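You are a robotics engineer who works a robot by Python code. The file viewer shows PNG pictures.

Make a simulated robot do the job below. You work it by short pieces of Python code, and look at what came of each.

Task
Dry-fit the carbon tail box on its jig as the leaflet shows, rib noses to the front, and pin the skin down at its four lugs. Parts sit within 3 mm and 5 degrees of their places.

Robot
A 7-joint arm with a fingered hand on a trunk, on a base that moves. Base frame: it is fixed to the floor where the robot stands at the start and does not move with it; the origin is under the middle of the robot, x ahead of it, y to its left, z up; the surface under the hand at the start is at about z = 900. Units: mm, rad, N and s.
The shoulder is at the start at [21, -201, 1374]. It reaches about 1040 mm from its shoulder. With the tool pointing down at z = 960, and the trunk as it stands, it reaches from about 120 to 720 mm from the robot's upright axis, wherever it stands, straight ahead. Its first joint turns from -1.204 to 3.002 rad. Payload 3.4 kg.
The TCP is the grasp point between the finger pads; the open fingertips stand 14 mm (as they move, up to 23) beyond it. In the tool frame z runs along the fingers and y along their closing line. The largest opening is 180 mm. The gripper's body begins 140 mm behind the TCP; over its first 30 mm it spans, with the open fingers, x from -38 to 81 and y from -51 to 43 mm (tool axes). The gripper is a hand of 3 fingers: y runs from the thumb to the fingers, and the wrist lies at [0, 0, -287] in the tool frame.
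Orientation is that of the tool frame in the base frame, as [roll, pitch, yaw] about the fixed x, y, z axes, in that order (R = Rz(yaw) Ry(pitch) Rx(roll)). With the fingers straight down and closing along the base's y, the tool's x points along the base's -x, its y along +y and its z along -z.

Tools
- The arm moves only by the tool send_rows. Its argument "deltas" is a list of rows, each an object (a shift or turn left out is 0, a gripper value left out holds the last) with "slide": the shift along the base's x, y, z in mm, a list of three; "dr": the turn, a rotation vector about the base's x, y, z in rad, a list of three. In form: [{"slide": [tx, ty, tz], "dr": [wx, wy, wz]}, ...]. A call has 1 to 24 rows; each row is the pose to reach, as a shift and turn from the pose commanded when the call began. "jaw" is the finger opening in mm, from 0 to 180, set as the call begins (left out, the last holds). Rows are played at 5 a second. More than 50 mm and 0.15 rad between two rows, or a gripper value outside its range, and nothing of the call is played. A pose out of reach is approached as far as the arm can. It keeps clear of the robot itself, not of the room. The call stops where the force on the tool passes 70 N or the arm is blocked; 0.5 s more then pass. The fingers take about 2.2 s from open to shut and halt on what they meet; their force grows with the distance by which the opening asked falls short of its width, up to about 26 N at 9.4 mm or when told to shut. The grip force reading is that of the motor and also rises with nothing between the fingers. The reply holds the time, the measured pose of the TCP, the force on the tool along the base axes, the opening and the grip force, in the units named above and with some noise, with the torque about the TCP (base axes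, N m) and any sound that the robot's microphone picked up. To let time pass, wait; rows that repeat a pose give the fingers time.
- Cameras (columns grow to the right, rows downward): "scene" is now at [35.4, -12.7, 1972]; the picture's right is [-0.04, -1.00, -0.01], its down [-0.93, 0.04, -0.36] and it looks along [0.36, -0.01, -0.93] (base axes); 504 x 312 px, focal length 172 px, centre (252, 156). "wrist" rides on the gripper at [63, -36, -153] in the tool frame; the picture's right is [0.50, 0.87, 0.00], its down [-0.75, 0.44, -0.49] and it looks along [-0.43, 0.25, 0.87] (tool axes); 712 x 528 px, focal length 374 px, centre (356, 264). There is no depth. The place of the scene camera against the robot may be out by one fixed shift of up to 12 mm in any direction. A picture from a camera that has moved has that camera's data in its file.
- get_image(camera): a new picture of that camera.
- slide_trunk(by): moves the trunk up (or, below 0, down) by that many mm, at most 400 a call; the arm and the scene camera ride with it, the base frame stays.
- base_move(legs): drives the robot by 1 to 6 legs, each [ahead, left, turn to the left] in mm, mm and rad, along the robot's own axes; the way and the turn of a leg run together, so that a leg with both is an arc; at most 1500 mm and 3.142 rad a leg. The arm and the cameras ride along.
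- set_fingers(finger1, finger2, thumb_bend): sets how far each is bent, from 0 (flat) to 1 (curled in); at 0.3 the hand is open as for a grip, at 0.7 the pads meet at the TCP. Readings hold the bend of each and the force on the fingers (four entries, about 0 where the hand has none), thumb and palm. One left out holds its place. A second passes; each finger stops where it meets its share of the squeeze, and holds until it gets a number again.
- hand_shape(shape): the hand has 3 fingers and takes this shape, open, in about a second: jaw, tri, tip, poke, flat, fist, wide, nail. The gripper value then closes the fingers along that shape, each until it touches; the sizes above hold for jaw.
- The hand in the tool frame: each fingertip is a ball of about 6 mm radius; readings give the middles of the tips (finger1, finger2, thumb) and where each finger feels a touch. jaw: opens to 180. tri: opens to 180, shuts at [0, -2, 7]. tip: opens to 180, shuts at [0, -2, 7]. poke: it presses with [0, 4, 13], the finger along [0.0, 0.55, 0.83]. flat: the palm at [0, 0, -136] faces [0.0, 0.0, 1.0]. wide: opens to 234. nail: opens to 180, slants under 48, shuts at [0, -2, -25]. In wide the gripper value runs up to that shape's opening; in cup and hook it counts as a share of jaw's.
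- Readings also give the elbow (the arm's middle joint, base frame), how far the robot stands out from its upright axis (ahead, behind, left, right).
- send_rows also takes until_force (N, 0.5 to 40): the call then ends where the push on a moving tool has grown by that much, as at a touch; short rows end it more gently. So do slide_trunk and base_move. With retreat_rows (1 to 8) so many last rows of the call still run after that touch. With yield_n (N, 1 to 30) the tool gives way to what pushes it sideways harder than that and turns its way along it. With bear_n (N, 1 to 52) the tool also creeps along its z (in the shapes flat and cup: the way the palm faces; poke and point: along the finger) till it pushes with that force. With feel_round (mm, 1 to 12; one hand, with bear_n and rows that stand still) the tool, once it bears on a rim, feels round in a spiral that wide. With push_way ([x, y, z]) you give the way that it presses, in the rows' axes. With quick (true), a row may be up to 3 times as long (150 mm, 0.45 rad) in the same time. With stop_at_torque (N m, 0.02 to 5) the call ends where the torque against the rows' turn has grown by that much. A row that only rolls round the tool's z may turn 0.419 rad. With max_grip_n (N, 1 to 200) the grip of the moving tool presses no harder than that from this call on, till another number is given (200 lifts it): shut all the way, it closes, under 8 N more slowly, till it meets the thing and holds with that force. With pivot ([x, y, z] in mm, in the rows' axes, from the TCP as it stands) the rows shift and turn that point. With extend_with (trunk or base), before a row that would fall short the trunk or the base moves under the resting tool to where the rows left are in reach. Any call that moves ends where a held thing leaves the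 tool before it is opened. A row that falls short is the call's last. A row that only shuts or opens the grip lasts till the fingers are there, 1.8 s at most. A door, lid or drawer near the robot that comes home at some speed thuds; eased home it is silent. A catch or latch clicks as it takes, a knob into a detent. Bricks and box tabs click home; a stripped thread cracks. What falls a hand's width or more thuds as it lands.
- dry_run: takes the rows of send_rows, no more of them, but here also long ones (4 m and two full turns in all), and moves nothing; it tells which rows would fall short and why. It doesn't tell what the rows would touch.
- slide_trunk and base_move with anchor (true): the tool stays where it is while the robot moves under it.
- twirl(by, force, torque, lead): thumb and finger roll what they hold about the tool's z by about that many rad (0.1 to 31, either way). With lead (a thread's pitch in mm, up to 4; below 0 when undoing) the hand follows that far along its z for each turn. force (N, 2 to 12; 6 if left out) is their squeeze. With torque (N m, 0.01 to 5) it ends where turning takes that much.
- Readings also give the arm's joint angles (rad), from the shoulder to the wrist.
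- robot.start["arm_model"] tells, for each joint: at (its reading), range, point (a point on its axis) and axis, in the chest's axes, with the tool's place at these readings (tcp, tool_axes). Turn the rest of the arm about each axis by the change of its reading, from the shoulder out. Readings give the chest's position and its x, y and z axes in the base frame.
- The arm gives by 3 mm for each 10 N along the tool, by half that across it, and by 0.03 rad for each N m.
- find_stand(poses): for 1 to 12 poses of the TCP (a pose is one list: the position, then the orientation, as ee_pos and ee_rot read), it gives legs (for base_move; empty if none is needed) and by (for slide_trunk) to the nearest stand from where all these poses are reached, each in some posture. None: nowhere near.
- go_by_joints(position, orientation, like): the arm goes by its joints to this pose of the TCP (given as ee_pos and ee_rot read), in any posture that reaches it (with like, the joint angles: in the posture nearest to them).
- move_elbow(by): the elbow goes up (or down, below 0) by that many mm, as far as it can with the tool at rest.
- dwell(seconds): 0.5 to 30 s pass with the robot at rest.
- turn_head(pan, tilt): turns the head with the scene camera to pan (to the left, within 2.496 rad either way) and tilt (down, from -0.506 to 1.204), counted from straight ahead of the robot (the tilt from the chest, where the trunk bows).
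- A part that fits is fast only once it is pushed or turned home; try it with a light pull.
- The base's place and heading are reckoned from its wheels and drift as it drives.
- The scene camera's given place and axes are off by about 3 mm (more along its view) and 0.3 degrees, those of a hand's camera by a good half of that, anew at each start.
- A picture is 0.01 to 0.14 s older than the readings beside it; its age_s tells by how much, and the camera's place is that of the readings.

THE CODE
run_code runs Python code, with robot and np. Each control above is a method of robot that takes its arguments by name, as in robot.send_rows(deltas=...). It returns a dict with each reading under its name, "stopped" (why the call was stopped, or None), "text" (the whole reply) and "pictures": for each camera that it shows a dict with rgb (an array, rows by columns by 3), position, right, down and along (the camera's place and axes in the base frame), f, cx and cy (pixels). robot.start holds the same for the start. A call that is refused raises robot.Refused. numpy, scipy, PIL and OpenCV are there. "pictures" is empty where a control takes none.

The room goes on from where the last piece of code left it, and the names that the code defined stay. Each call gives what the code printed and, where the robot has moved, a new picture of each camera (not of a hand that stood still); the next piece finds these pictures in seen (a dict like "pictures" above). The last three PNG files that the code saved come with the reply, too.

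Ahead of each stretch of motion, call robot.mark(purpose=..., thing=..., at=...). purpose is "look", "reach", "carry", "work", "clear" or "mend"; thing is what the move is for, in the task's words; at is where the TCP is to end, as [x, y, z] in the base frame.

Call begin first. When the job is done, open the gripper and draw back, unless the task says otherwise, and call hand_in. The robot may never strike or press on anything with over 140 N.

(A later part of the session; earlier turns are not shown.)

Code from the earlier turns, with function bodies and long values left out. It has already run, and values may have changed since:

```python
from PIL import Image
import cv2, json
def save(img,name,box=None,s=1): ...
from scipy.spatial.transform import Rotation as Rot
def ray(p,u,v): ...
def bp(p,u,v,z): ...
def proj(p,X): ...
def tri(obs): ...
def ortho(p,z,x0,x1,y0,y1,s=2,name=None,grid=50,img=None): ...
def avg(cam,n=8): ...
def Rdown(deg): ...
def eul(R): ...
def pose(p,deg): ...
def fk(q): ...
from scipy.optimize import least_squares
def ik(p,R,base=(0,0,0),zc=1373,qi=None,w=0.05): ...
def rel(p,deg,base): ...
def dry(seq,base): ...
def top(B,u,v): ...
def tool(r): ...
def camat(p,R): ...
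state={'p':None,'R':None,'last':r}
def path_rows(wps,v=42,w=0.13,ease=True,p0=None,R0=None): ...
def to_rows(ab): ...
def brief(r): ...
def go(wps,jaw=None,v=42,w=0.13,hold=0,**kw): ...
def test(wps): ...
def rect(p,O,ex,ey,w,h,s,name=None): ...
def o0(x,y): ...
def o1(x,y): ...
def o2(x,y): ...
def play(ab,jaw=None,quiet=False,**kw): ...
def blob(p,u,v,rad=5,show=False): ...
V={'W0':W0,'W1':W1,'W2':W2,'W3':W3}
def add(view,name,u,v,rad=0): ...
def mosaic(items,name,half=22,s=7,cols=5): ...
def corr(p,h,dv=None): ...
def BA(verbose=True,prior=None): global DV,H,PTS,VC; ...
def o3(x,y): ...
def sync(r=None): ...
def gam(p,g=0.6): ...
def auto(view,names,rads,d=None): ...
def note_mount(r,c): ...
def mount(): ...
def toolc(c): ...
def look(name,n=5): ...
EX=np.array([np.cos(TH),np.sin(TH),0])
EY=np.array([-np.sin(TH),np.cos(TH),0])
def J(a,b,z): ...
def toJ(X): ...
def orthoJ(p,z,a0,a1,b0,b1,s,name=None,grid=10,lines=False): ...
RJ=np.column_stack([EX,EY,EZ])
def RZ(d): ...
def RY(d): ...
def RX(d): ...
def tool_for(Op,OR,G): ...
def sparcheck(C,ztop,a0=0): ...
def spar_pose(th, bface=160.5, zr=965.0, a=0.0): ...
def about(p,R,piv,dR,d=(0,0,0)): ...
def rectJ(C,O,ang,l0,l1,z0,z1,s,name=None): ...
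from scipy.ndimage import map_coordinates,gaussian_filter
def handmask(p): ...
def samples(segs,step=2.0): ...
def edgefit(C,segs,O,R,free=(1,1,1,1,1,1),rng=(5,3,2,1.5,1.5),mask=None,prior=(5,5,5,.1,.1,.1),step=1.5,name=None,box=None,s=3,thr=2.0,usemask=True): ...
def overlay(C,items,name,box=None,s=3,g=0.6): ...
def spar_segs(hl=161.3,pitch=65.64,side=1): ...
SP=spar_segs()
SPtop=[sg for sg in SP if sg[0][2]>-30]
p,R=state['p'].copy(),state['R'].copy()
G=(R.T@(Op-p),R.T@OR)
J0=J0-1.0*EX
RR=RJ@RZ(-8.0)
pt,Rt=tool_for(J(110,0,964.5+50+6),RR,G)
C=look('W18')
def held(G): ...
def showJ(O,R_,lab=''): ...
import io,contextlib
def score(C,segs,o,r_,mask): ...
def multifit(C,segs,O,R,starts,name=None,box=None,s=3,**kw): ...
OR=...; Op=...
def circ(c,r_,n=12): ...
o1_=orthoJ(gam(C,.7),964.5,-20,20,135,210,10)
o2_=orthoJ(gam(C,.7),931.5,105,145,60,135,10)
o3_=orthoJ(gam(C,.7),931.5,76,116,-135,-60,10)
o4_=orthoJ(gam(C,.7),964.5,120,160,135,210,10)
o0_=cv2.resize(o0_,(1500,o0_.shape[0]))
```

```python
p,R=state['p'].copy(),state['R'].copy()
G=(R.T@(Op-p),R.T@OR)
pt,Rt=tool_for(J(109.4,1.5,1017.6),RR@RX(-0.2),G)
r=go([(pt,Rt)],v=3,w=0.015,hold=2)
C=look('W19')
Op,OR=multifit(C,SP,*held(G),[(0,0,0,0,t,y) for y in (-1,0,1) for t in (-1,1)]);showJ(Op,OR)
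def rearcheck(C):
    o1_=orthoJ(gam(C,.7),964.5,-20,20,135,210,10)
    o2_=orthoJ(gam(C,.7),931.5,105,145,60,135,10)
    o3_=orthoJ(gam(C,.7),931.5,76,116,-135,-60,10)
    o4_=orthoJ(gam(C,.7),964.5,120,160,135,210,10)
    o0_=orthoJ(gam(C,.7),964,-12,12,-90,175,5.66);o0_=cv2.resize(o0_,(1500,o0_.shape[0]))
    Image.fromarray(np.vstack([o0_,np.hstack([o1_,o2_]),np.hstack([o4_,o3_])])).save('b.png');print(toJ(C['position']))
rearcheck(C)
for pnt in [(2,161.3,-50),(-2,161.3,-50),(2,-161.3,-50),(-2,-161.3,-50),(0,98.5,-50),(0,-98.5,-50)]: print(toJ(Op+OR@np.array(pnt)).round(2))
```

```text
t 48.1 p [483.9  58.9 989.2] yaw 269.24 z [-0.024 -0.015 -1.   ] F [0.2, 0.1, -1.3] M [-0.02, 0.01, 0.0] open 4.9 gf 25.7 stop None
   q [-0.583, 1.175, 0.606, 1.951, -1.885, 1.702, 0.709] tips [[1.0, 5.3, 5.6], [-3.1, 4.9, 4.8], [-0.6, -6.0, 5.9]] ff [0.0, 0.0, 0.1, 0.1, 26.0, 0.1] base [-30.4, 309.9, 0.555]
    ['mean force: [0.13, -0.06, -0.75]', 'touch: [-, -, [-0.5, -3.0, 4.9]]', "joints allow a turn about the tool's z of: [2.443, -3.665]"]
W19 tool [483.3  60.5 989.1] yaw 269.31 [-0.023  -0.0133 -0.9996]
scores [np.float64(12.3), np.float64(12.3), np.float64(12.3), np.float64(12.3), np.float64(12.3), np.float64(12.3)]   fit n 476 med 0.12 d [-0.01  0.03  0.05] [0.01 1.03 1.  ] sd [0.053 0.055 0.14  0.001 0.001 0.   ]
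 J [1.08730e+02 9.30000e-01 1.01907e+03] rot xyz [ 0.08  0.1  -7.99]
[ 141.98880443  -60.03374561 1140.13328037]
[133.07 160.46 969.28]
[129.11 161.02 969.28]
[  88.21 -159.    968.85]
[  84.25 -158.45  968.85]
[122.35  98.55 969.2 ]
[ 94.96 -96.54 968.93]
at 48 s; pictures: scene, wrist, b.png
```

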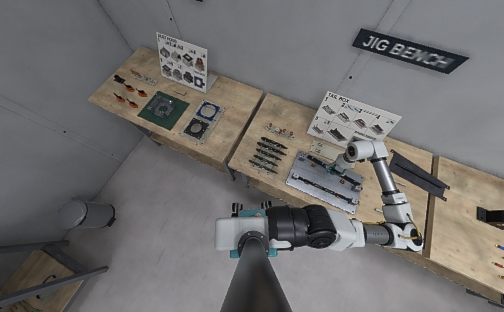

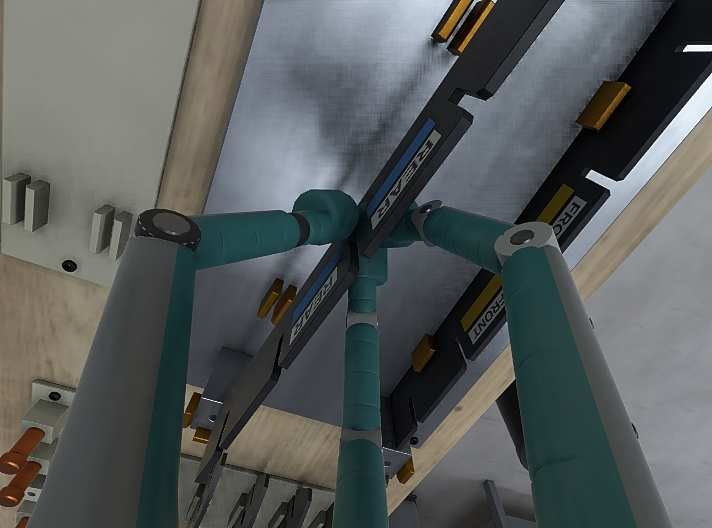

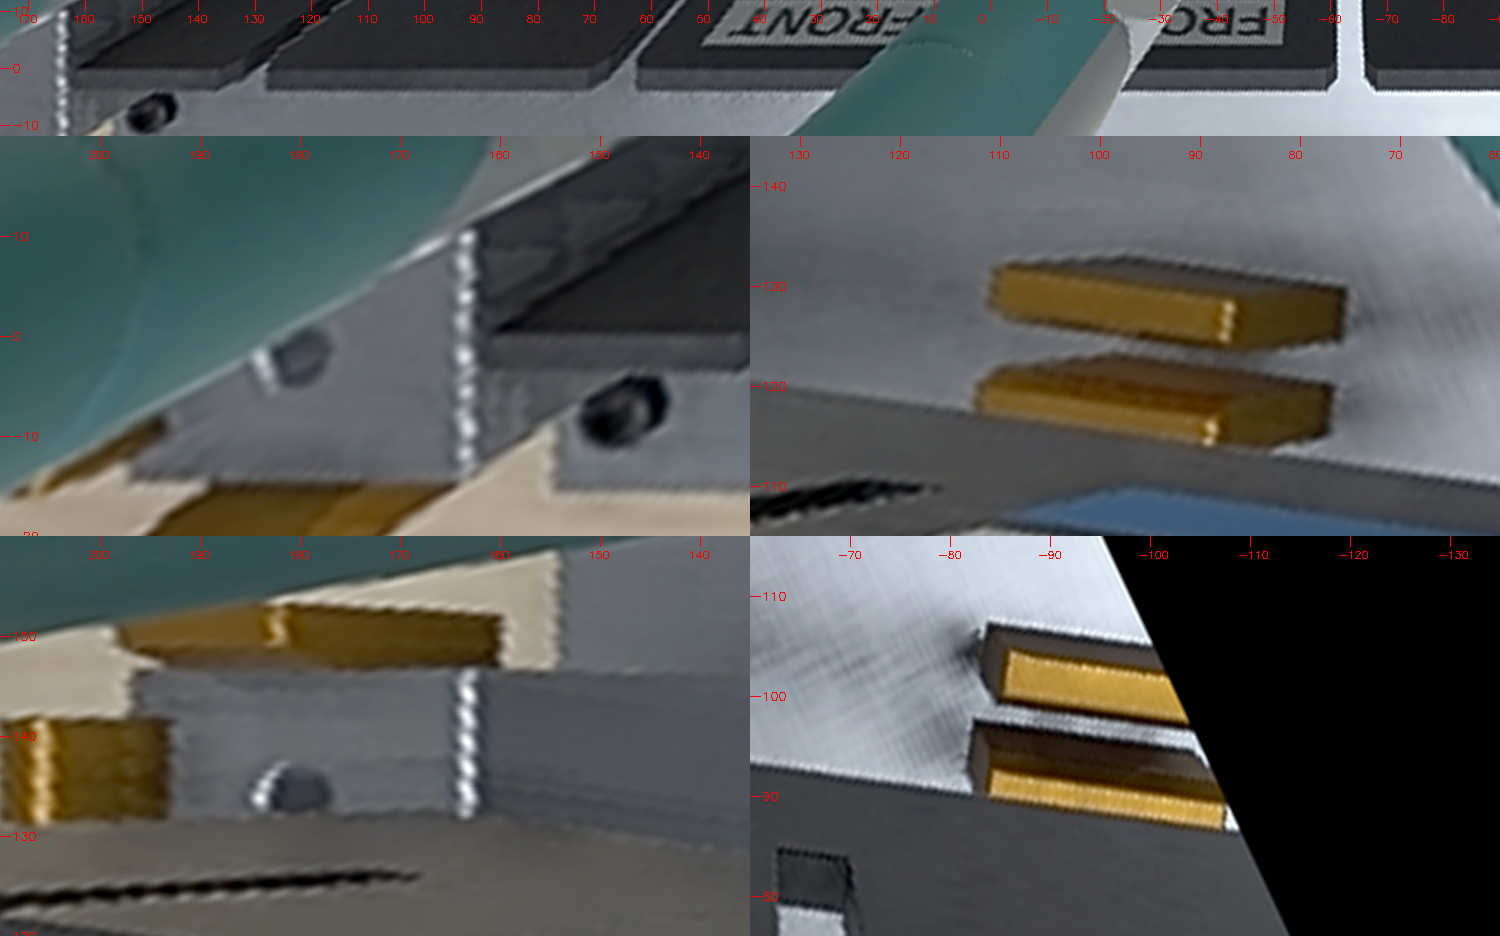

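```python
p,R=state['p'].copy(),state['R'].copy()
G=(R.T@(Op-p),R.T@OR)
r=play([(p+0.3*EY+[0,0,-d],R) for d in (1.5,4,7,10,13)],until_force=3)
C=look('W20')
Op,OR=multifit(C,SP,*held(G),[(0,0,0,x,0,y) for y in (-1,0,1) for x in (-3,0,3)]);showJ(Op,OR)
rearcheck(C)
for pnt in [(-2,161.3,-50),(2,-161.3,-50),(0,98.5,-50),(0,-98.5,-50)]: print(toJ(Op+OR@np.array(pnt)).round(2))
```

```text
t 49.6 p [484.6  60.5 975.2] yaw 269.24 z [-0.024 -0.015 -1.   ] F [0.3, -0.2, -0.6] M [0.05, 0.0, 0.0] open 4.9 gf 26.2 stop None
   q [-0.583, 1.168, 0.576, 1.943, -1.901, 1.674, 0.705] tips [[1.0, 5.3, 5.6], [-3.1, 4.9, 4.8], [-0.6, -6.0, 5.9]] ff [0.0, 0.1, 0.1, 0.0, 26.0, 0.0] base [-30.4, 309.9, 0.555]
    ['touch: [-, -, [-0.4, -3.5, 4.6]]', "joints allow a turn about the tool's z of: [2.443, -3.665]"]
W20 tool [484.   60.6 976.1] yaw 269.27 [-0.0224 -0.012  -0.9997]
scores [np.float64(12.3), np.float64(12.3), np.float64(12.3), np.float64(12.3), np.float64(12.3), np.float64(11.7)]   fit n 468 med 0.18 d [-0.07 -0.03  0.01] [-2.94 -0.07  0.96] sd [0.051 0.055 0.138 0.001 0.001 0.   ]
 J [1.09410e+02 9.40000e-01 1.00608e+03] rot xyz [ 0.21 -0.02 -8.07]
[ 142.5821668   -60.17613079 1127.13609091]
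[130.13 161.1  956.69]
[  88.79 -158.86  955.48]
[123.29  98.64 956.45]
[ 95.62 -96.4  955.72]
at 50 s; pictures: scene, wrist, b.png
```

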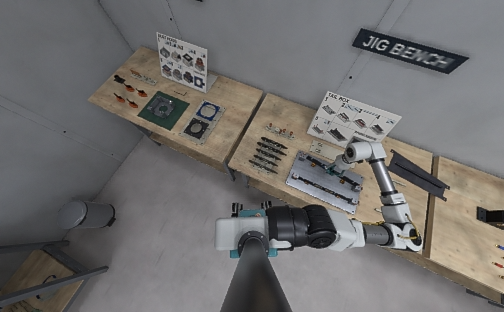

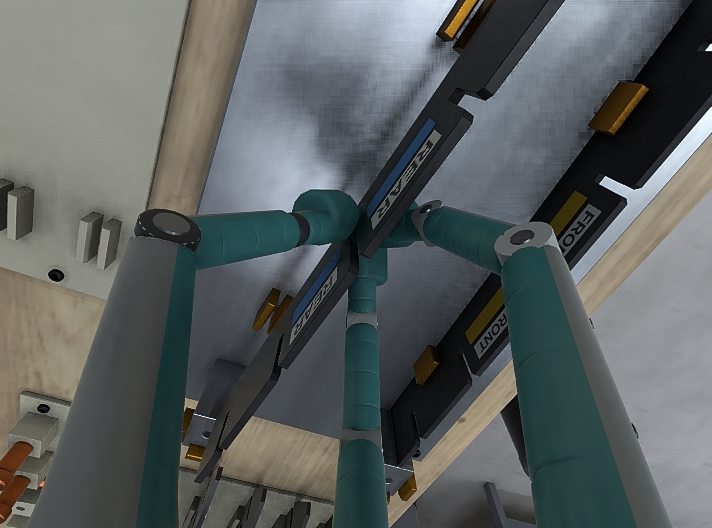

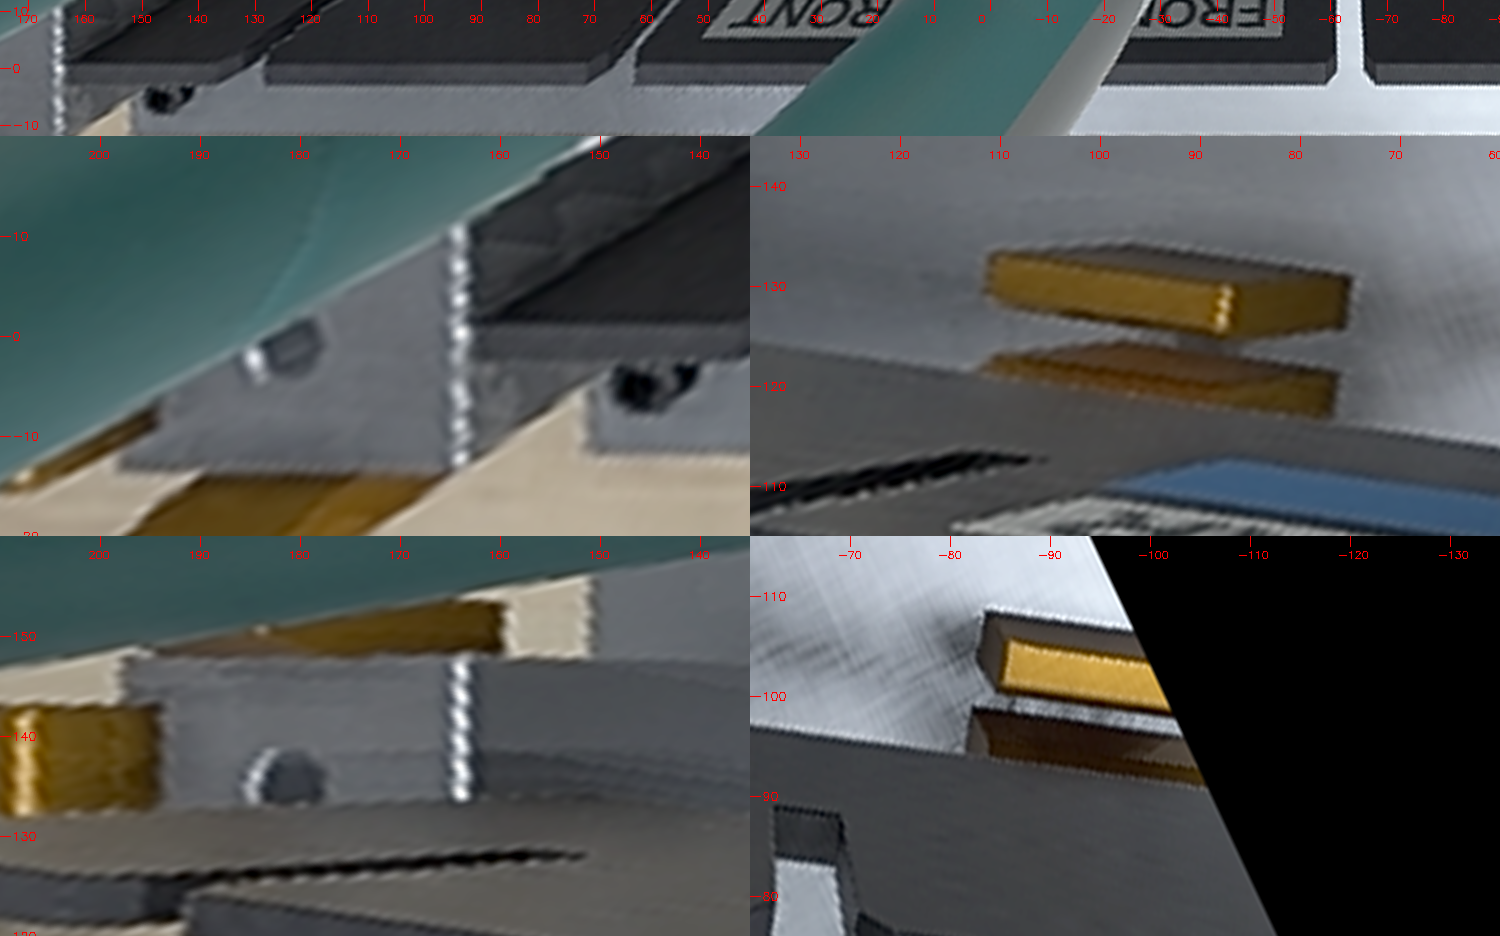

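```python
p,R=state['p'].copy(),state['R'].copy()
G=(R.T@(Op-p),R.T@OR)
r=play([(p+0.3*EX+[0,0,-d],R) for d in (4,9,14,19,23,26,29,33,37,40,42,43.5,44.5)],until_force=9)
C=look('W21')
Op,OR=multifit(C,SP,*held(G),[(0,0,0,x,0,y) for y in (-1,0,1) for x in (-3,0,3)]);showJ(Op,OR)
rearcheck(C)
```

```text
t 52.6 p [484.2  59.7 933.1] yaw 269.19 z [-0.021 -0.014 -1.   ] F [-0.7, -0.5, 6.3] M [0.0, 0.06, 0.03] open 5.1 gf 26.9 stop None
   q [-0.56, 1.154, 0.464, 1.897, -1.948, 1.583, 0.691] tips [[1.0, 5.3, 5.6], [-3.1, 4.9, 4.8], [0.1, -4.7, 5.9]] ff [0.1, 0.0, 0.0, 0.0, 27.0, 0.0] base [-30.4, 309.9, 0.555]
    ['touch: [-, -, [0.6, -1.2, 4.8]]', "joints allow a turn about the tool's z of: [2.618, -3.665]"]
W21 tool [484.   60.  934.5] yaw 269.37 [-0.0223 -0.0132 -0.9997]
scores [np.float64(10.9), np.float64(10.9), np.float64(10.9), np.float64(10.8), np.float64(10.7), np.float64(10.7)]   fit n 464 med 0.2 d [-0.28 -0.21  0.74] [0.05 0.11 0.92] sd [0.045 0.049 0.118 0.001 0.001 0.   ]
 J [1.0904e+02 1.6000e-01 9.6528e+02] rot xyz [ 0.2   0.07 -8.05]
[ 142.64799069  -60.58433309 1085.73364487]
at 53 s; pictures: scene, wrist, b.png
```

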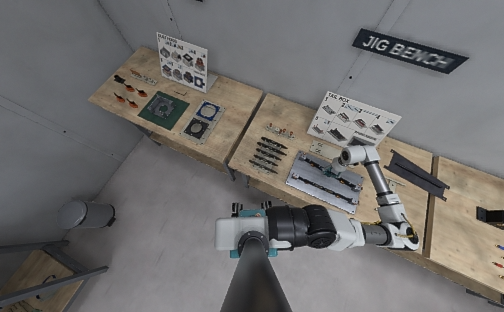

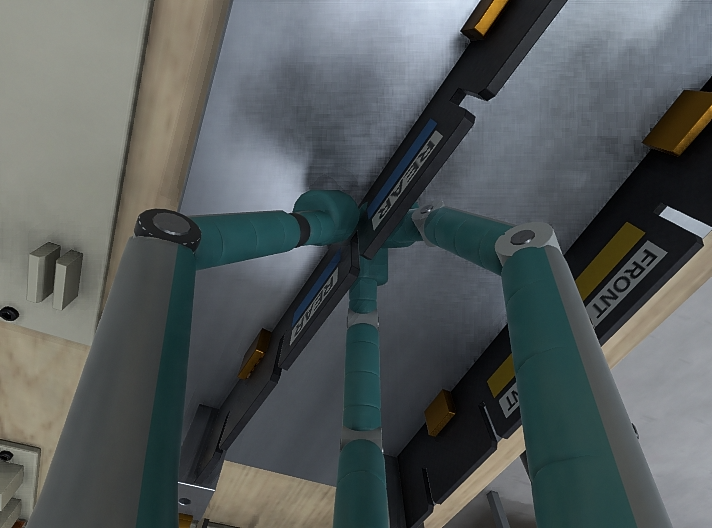

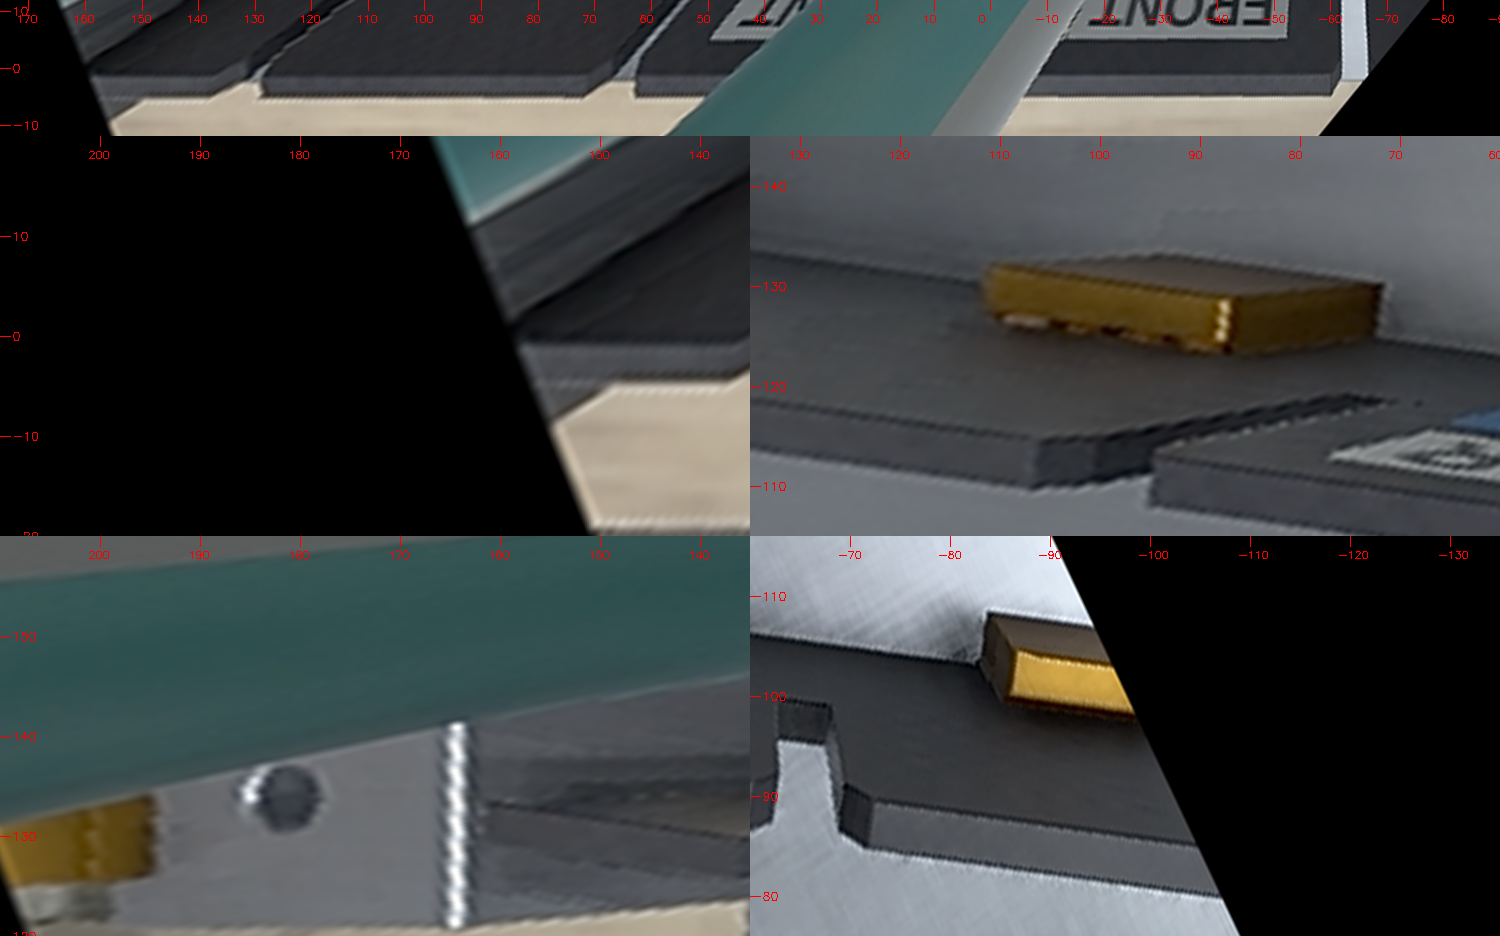

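```python
for k in V:
    if k not in VC: VC[k]=corr(V[k],H)
o=[rectJ(gam(VC[k],.5),(503,445),4.0,-125,125,890,970,5) for k in ('W1','W7','W14')]
Image.fromarray(np.vstack(o)).save('a.png')
ortho(gam(VC['W1'],.7),955,290,530,320,570,5,'b.png',grid=10)
save(np.vstack([gam(V[k],.6)['rgb'][430:528,170:450] for k in ('W3','W18','W19')]),'c.png',None,4.5)
```

```text
at 53 s; pictures: a.png, b.png, c.png
```

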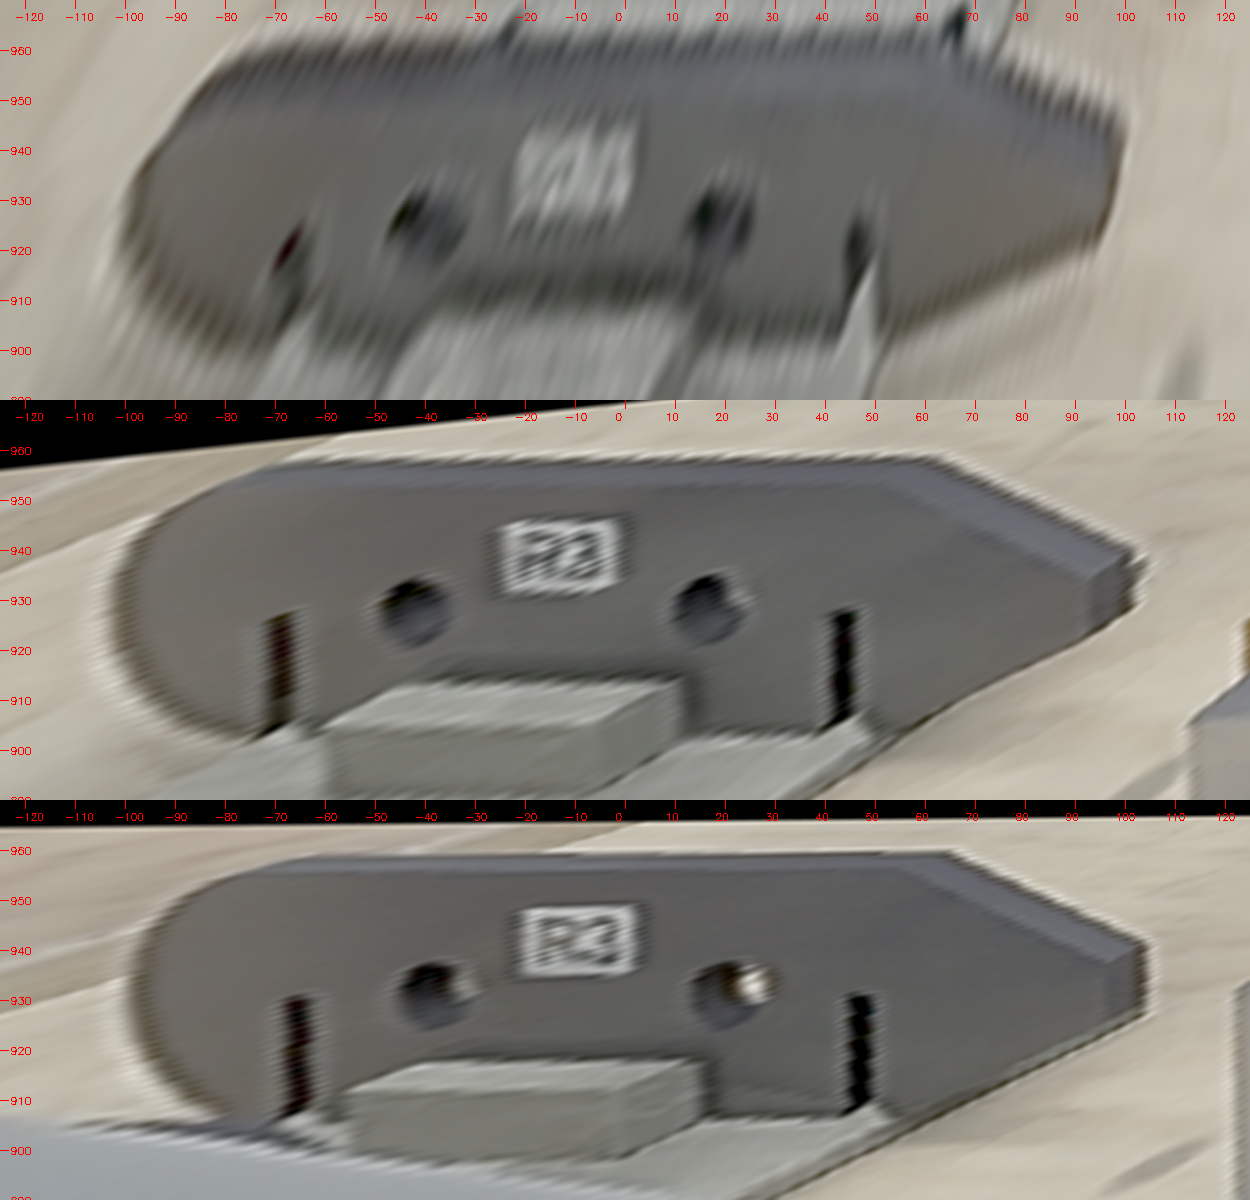

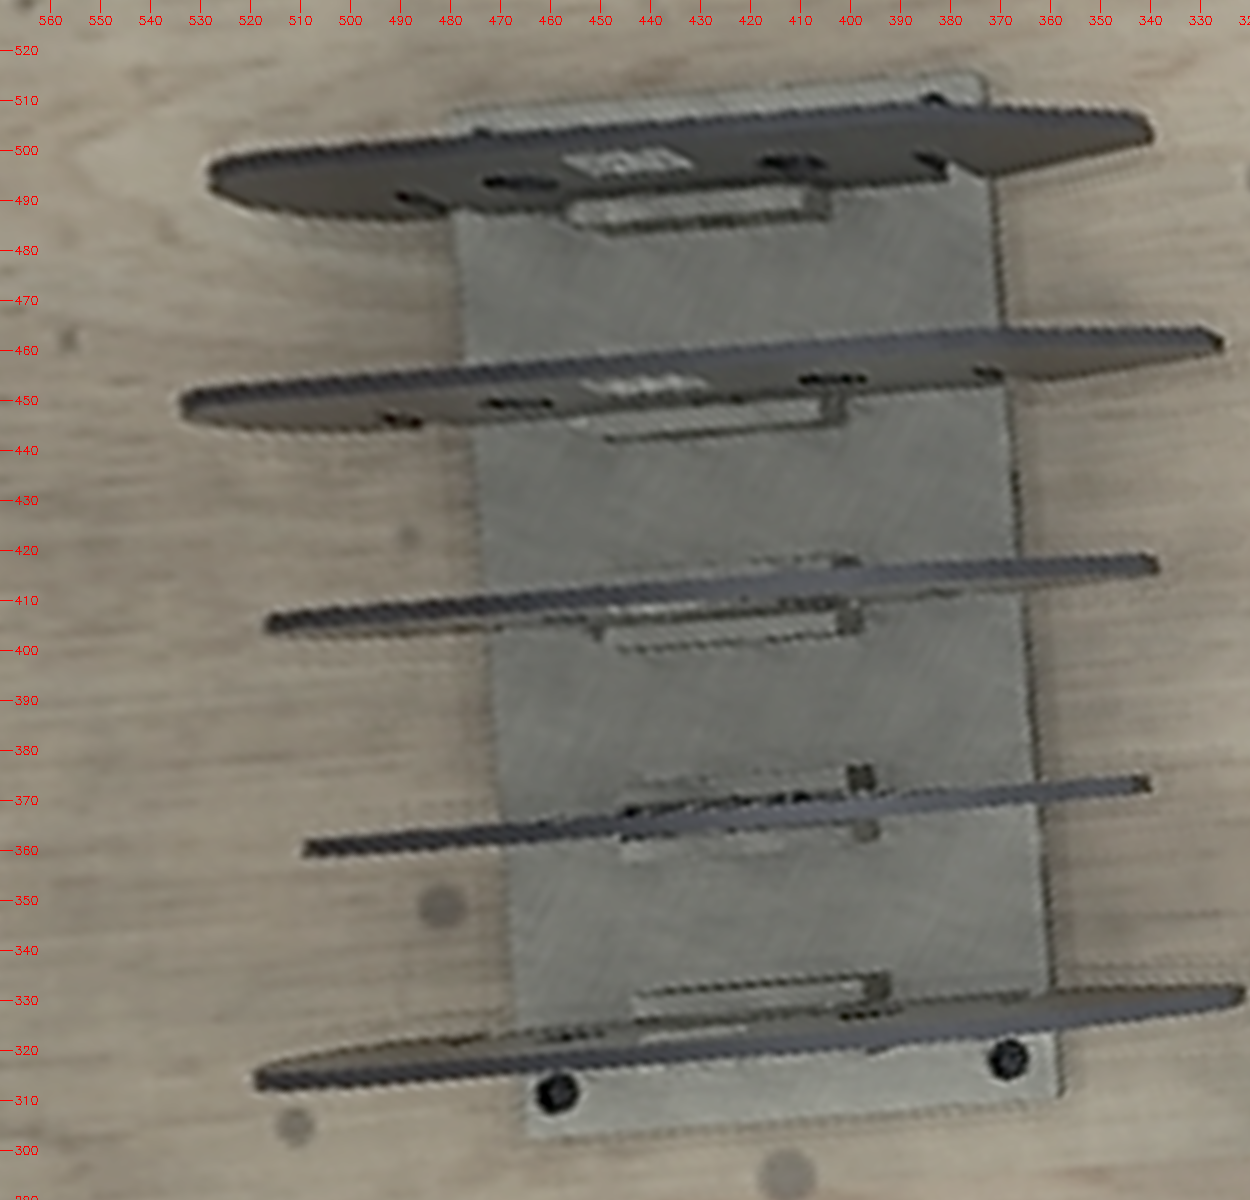

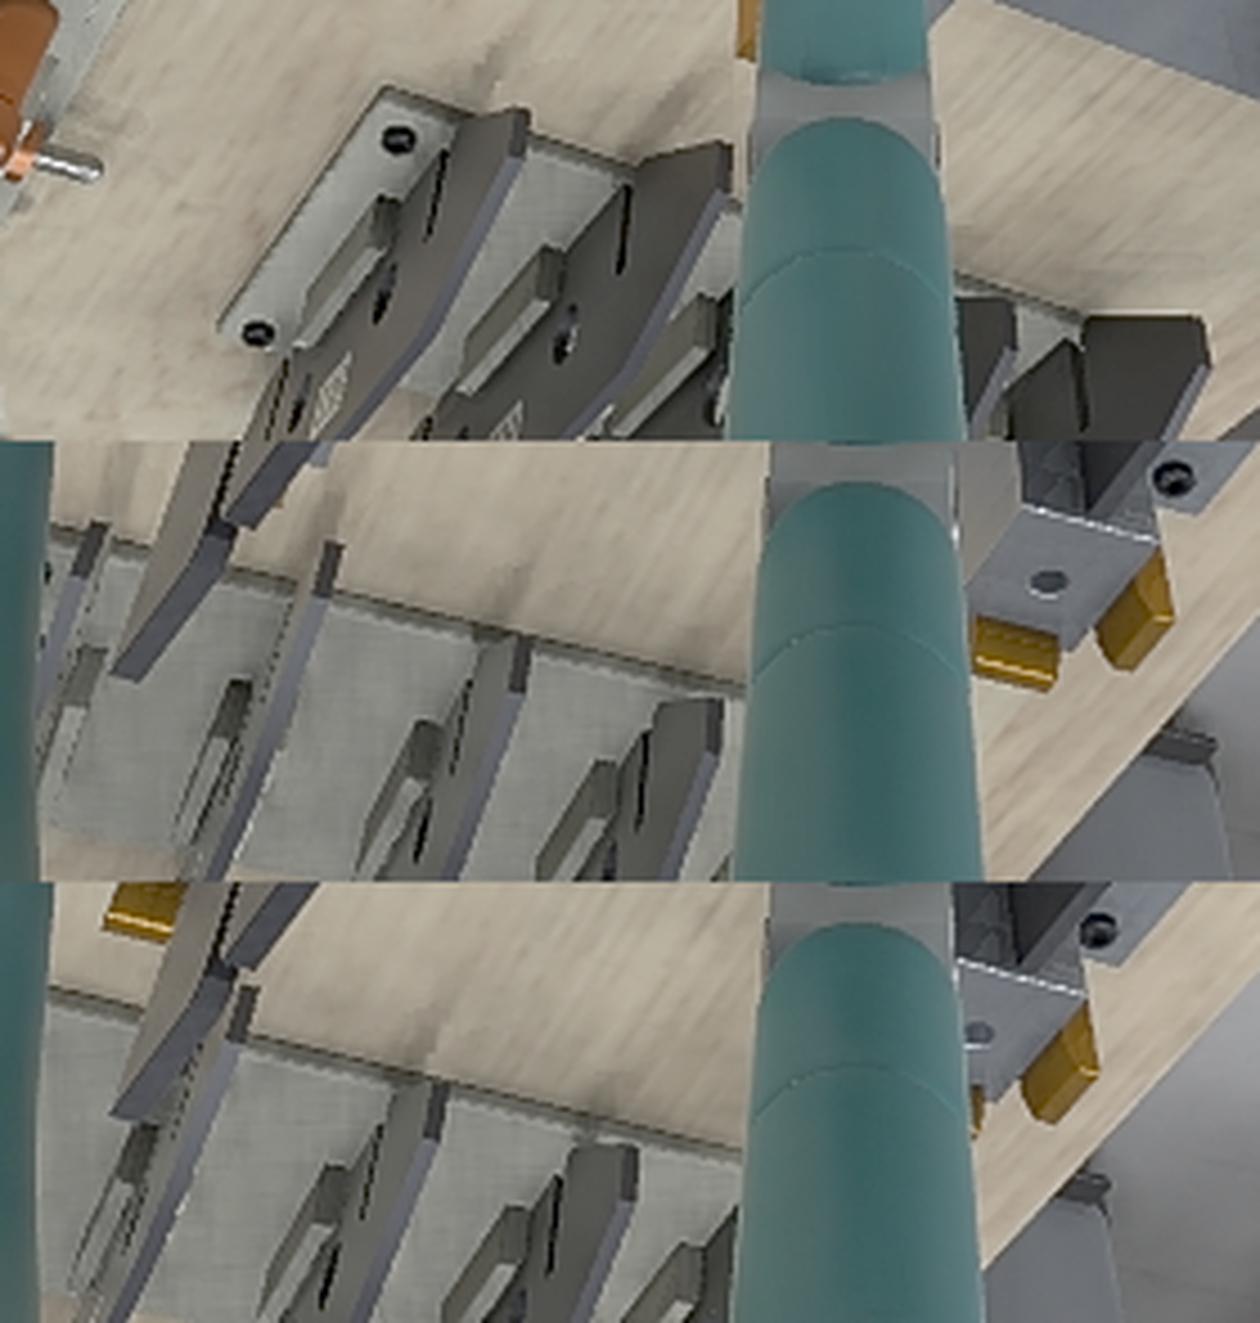

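```python
robot.mark(purpose='clear',thing='rear spar',at=[484,60,1000])
p,R=state['p'].copy(),state['R'].copy()
r=play([(p,R)],jaw=26,quiet=True)
robot.mark(purpose='reach',thing='rib R3',at=[501,451,944])
Rg=Rdown(274.1)
r=go([(p+[0,0,52],R),(p+[2,30,82],R),((498,330,1018),Rg),((501,430,1000),Rg),((501,451,982),Rg)],v=40,w=0.08,hold=1)
C=look('W22')
o=ortho(gam(C),955,470,530,330,570,6,None,grid=10)
X=state['p'];cv2.drawMarker(o,(int((570-X[1])*6),int((530-X[0])*6)),(255,0,0),cv2.MARKER_CROSS,12,1)
Image.fromarray(o).save('a.png')
save(gam(C,.7)['rgb'],'b.png',None,2)
```

```text
t 59.1 p [503.  453.4 978.6] yaw 273.77 z [-0.005 -0.008 -1.   ] F [0.2, 0.2, 0.1] M [-0.01, 0.03, 0.01] open 27.4 gf 0.1 stop None
   q [0.995, 0.672, -0.99, 1.585, -2.021, 1.765, 1.227] tips [[16.7, 9.4, 7.1], [-16.4, 8.6, 6.7], [-0.1, -18.8, 6.3]] ff [0.0, 0.0, 0.0, 0.0, 0.0, 0.1] base [-30.3, 309.9, 0.555]
    ["joints allow a turn about the tool's z of: [1.92, -4.189]"]
W22 tool [502.7 453.8 979.1] yaw 273.8 [-0.0049 -0.0089 -0.9999]
at 59 s; pictures: scene, wrist, a.png, b.png
```

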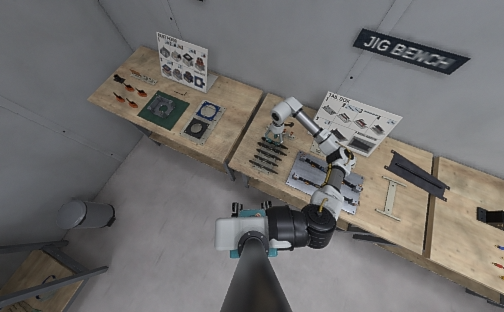

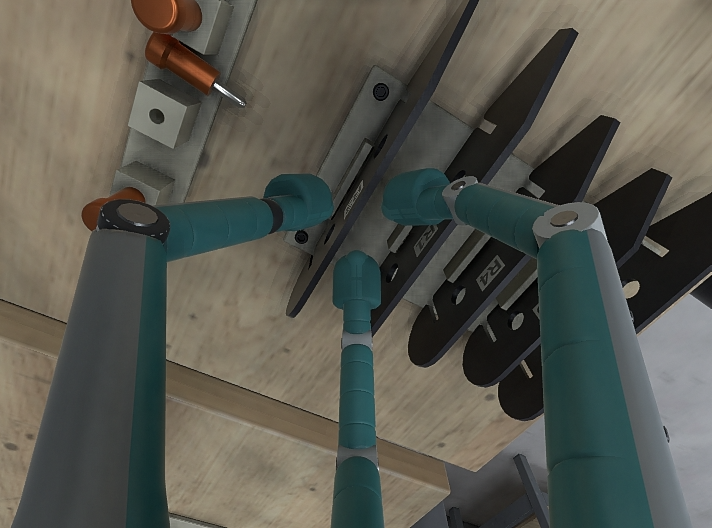

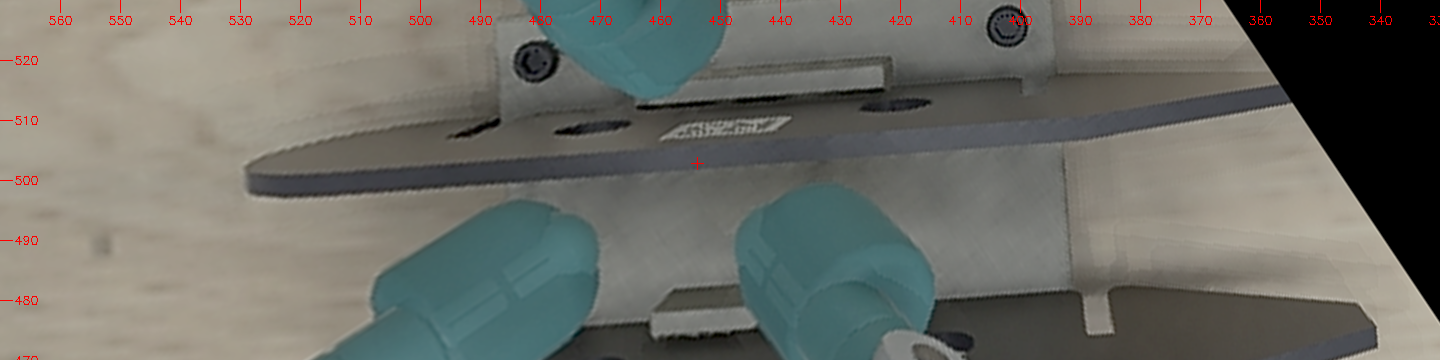

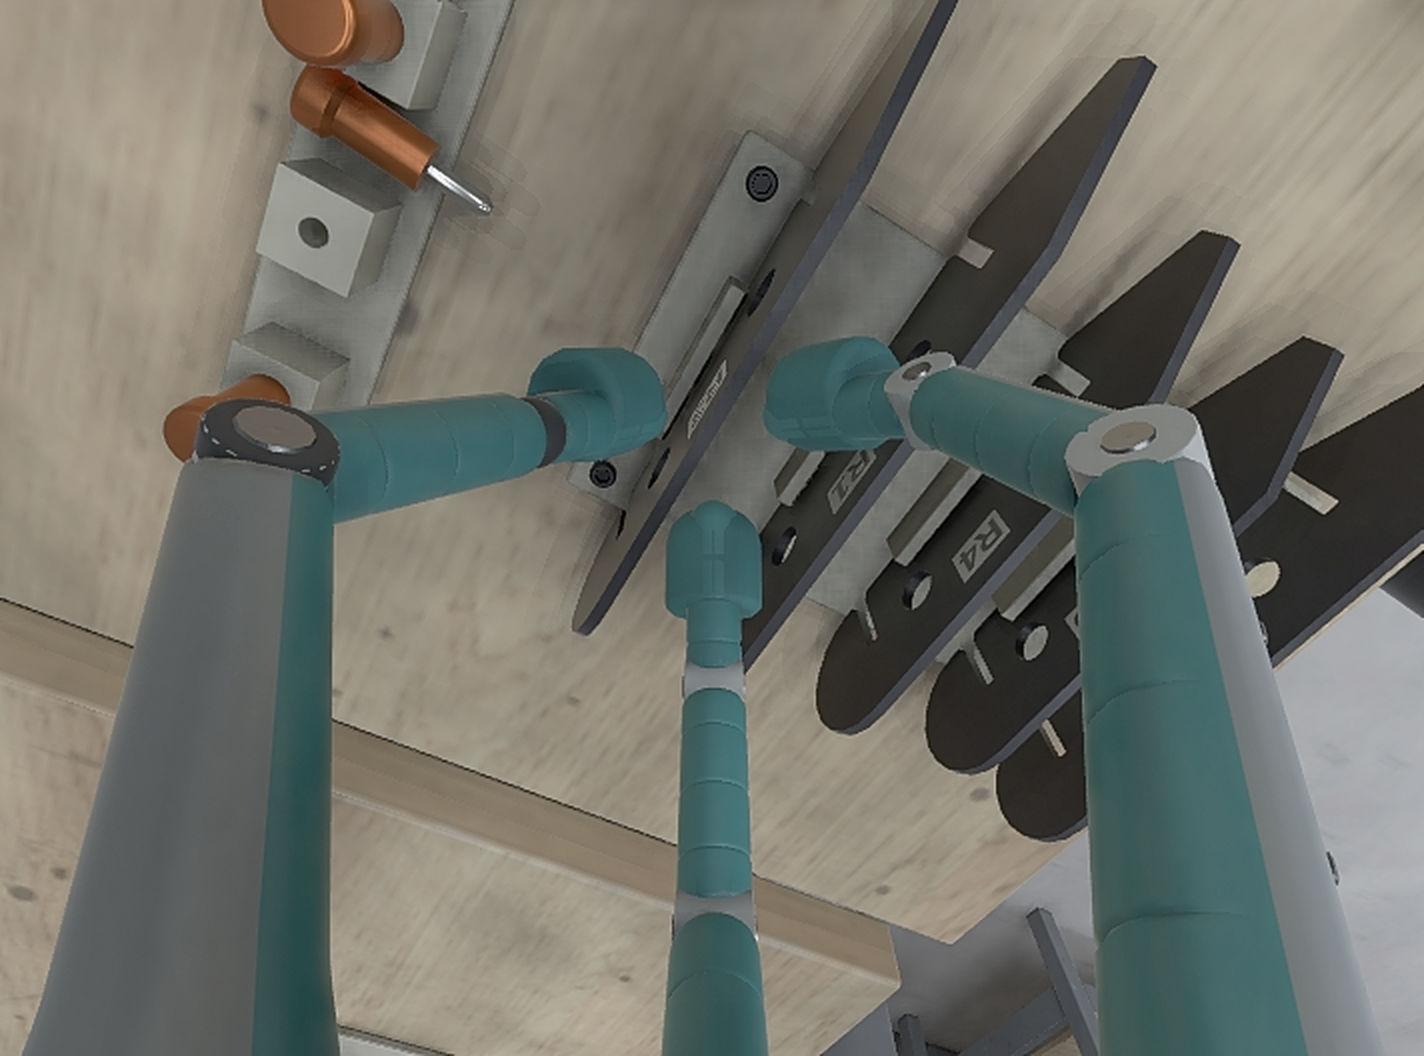

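```python
C22=C
o=[rectJ(gam(C,.5),O,4.1,-115,135,895,965,6) for O in ((459.8,451),(414.8,448),(369.8,445))]
Image.fromarray(np.vstack(o)).save('a.png')
```

```text
at 59 s; pictures: a.png
```

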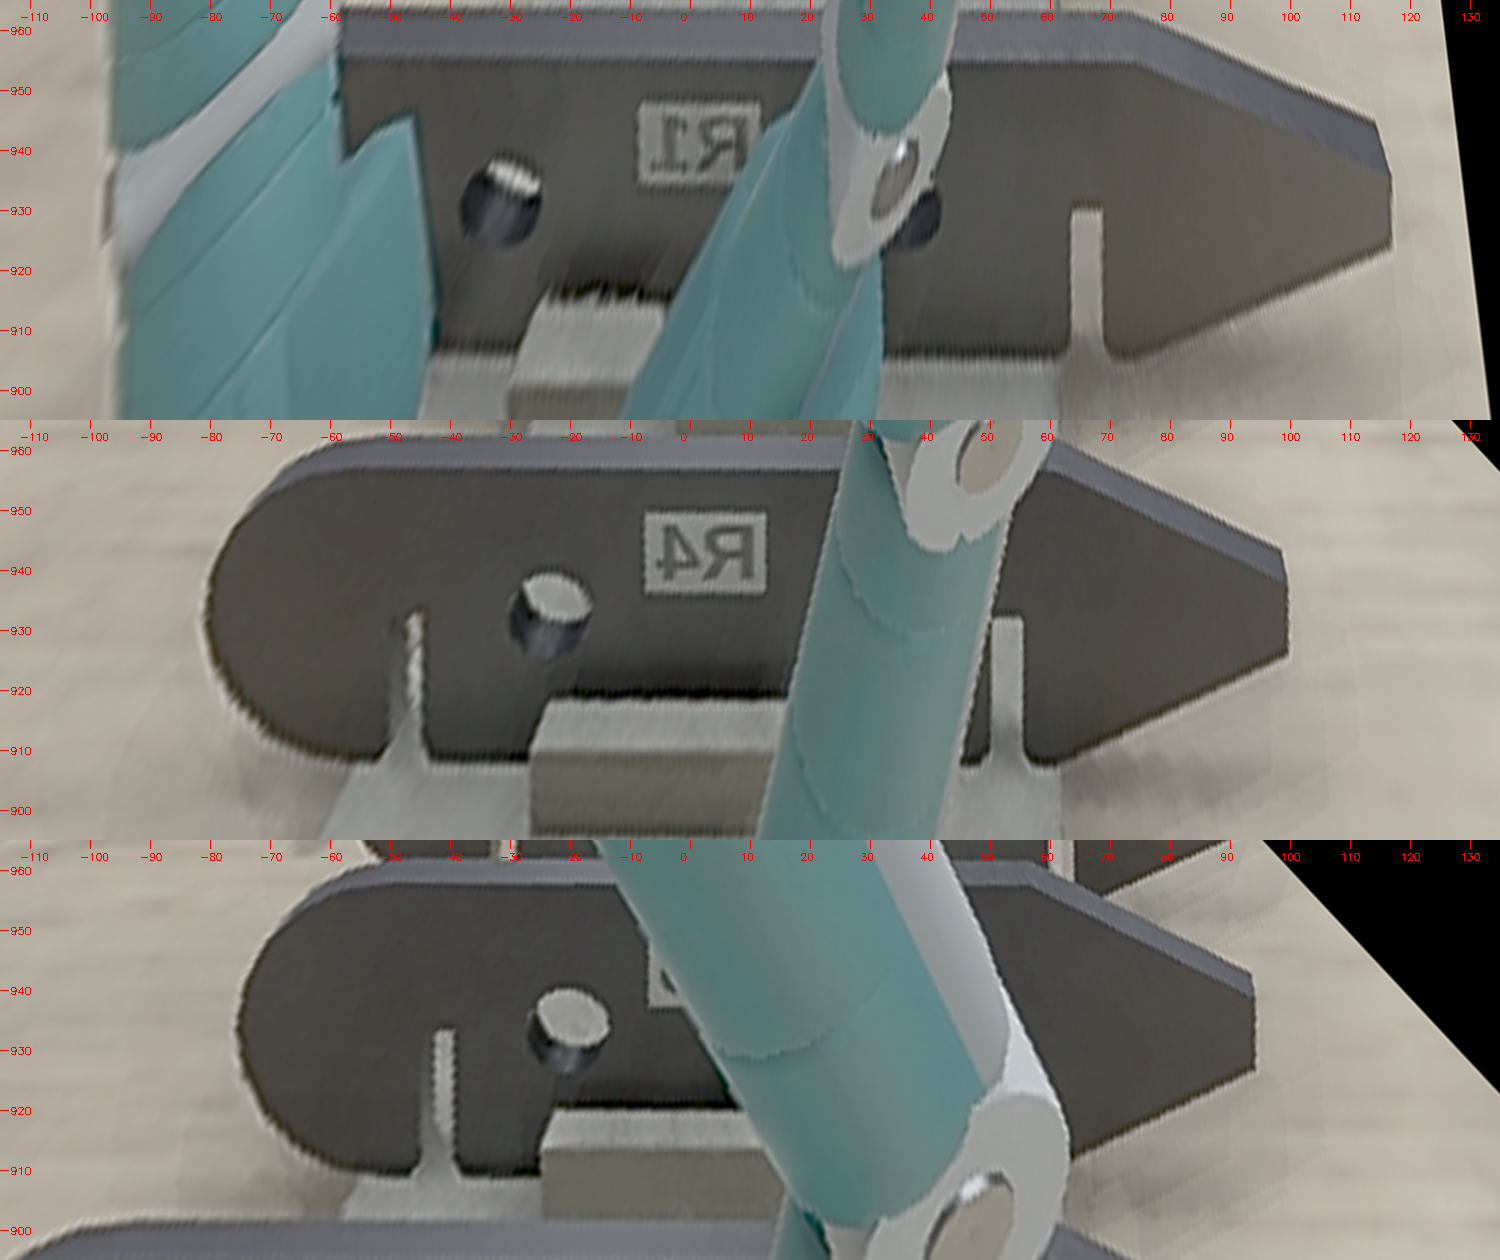

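```python
RIB={k:dict(b=b,d=110+b*np.tan(np.radians(8))) for k,b in zip((1,2,3,4,5),(130,65,0,-65,-130))}
def rib_segs(k,bottom=True):
    d=RIB[k]['d'];h=d/2;T=47.4+(d-100.9)*0.113;S=[]
    for x in (-2,2):
        S+=[((x,-h-7,0),(x,h+7,0)),((x,-h-9,-0.45),(x,-h-T+1,-18.6))]
    S+=[((2,-h-T,-20),(2,-h-T,-30)),((2,-h-T+1,-31.5),(2,-h-9,-49.6))]+[((-1.2,-h-T,-19),(1.2,-h-T,-19))]*2
    if bottom: S+=[((2,-h+5,-50),(2,h-5,-50))]
    for c in (-h,h):
        S+=[((2,c-2.6,-45),(2,c-2.6,-26)),((2,c+2.6,-45),(2,c+2.6,-26)),((2,c-1.8,-24.7),(2,c+1.8,-24.7))]
    for c in (-0.26*d,0.26*d):
        a=np.linspace(0,2*np.pi,25);S+=[((2,c+7*np.cos(a[i]),-25+7*np.sin(a[i])),(2,c+7*np.cos(a[i+1]),-25+7*np.sin(a[i+1]))) for i in range(24)]
    S+=[((2,-9.5,-7),(2,9.5,-7)),((2,-9.5,-21),(2,9.5,-21)),((2,-10.2,-8),(2,-10.2,-20)),((2,10.2,-8),(2,10.2,-20))]
    for x,amax in ((2,175),(-2,45)):
        a=np.radians(np.arange(0,amax+1,4));S+=[((x,h+8.3+25*np.sin(a[i]),-25+25*np.cos(a[i])),(x,h+8.3+25*np.sin(a[i+1]),-25+25*np.cos(a[i+1]))) for i in range(len(a)-1)]
    return S
Op,OR=multifit(C,rib_segs(3,False),np.array([503.2,453.,955]),RZ(4.1),[(0,y,0,0,t,0) for y in (-2,0,2) for t in (-2,0,2)],name='a.png',box=(260,0,520,340),s=3.8,rng=(3,2,1.5,1.5))
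print(Op.round(2),Rot.from_matrix(OR).as_euler('xyz',degrees=True).round(2))
for k,O in ((1,(457.8,449,955)),(4,(412,445.5,955)),(5,(367,442,955))):
    o,r_=multifit(C,rib_segs(k,False),np.array(O),RZ(4.1),[(x,0,0,0,t,0) for x in (-1,1) for t in (-1,1)],rng=(3,2,1.5,1.5),name='b.png' if k==4 else None,box=(390,100,640,390),s=4)
    print(k,o.round(2),Rot.from_matrix(r_).as_euler('xyz',degrees=True).round(2))
```

```text
scores [np.float64(12.3), np.float64(12.3), np.float64(12.3), np.float64(12.3), np.float64(12.3), np.float64(12.3)]   fit n 415 med 0.1 d [ 1.15 -0.7   1.6 ] [-0.09  2.14  0.18] sd [0.067 0.127 0.264 0.003 0.001 0.001]
[504.34 452.38 956.64] [-0.09  0.14  4.28]
scores [np.float64(13.7), np.float64(13.7), np.float64(13.7), np.float64(13.7)]   fit n 282 med 0.05 d [-0.61  0.12  0.86] [-0.17 -0.84  0.24] sd [0.115 0.151 0.258 0.004 0.001 0.002]
1 [458.19 449.14 955.87] [-0.17  0.16  4.34]
scores [np.float64(13.6), np.float64(13.6), np.float64(13.6), np.float64(13.6)]   fit n 322 med 0.1 d [-0.69 -0.25  0.97] [ 0.52 -0.67 -0.13] sd [0.121 0.103 0.166 0.003 0.002 0.002]
4 [412.35 445.27 955.98] [0.52 0.33 3.96]
scores [np.float64(12.7), np.float64(12.7), np.float64(12.7), np.float64(9.0)]   fit n 188 med 0.12 d [-1.87  0.29  0.82] [ 0.23 -0.85 -0.04] sd [0.197 0.192 0.198 0.004 0.002 0.003]
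5 [366.12 442.23 955.85] [0.23 0.15 4.06]
at 59 s; pictures: a.png, b.png
```

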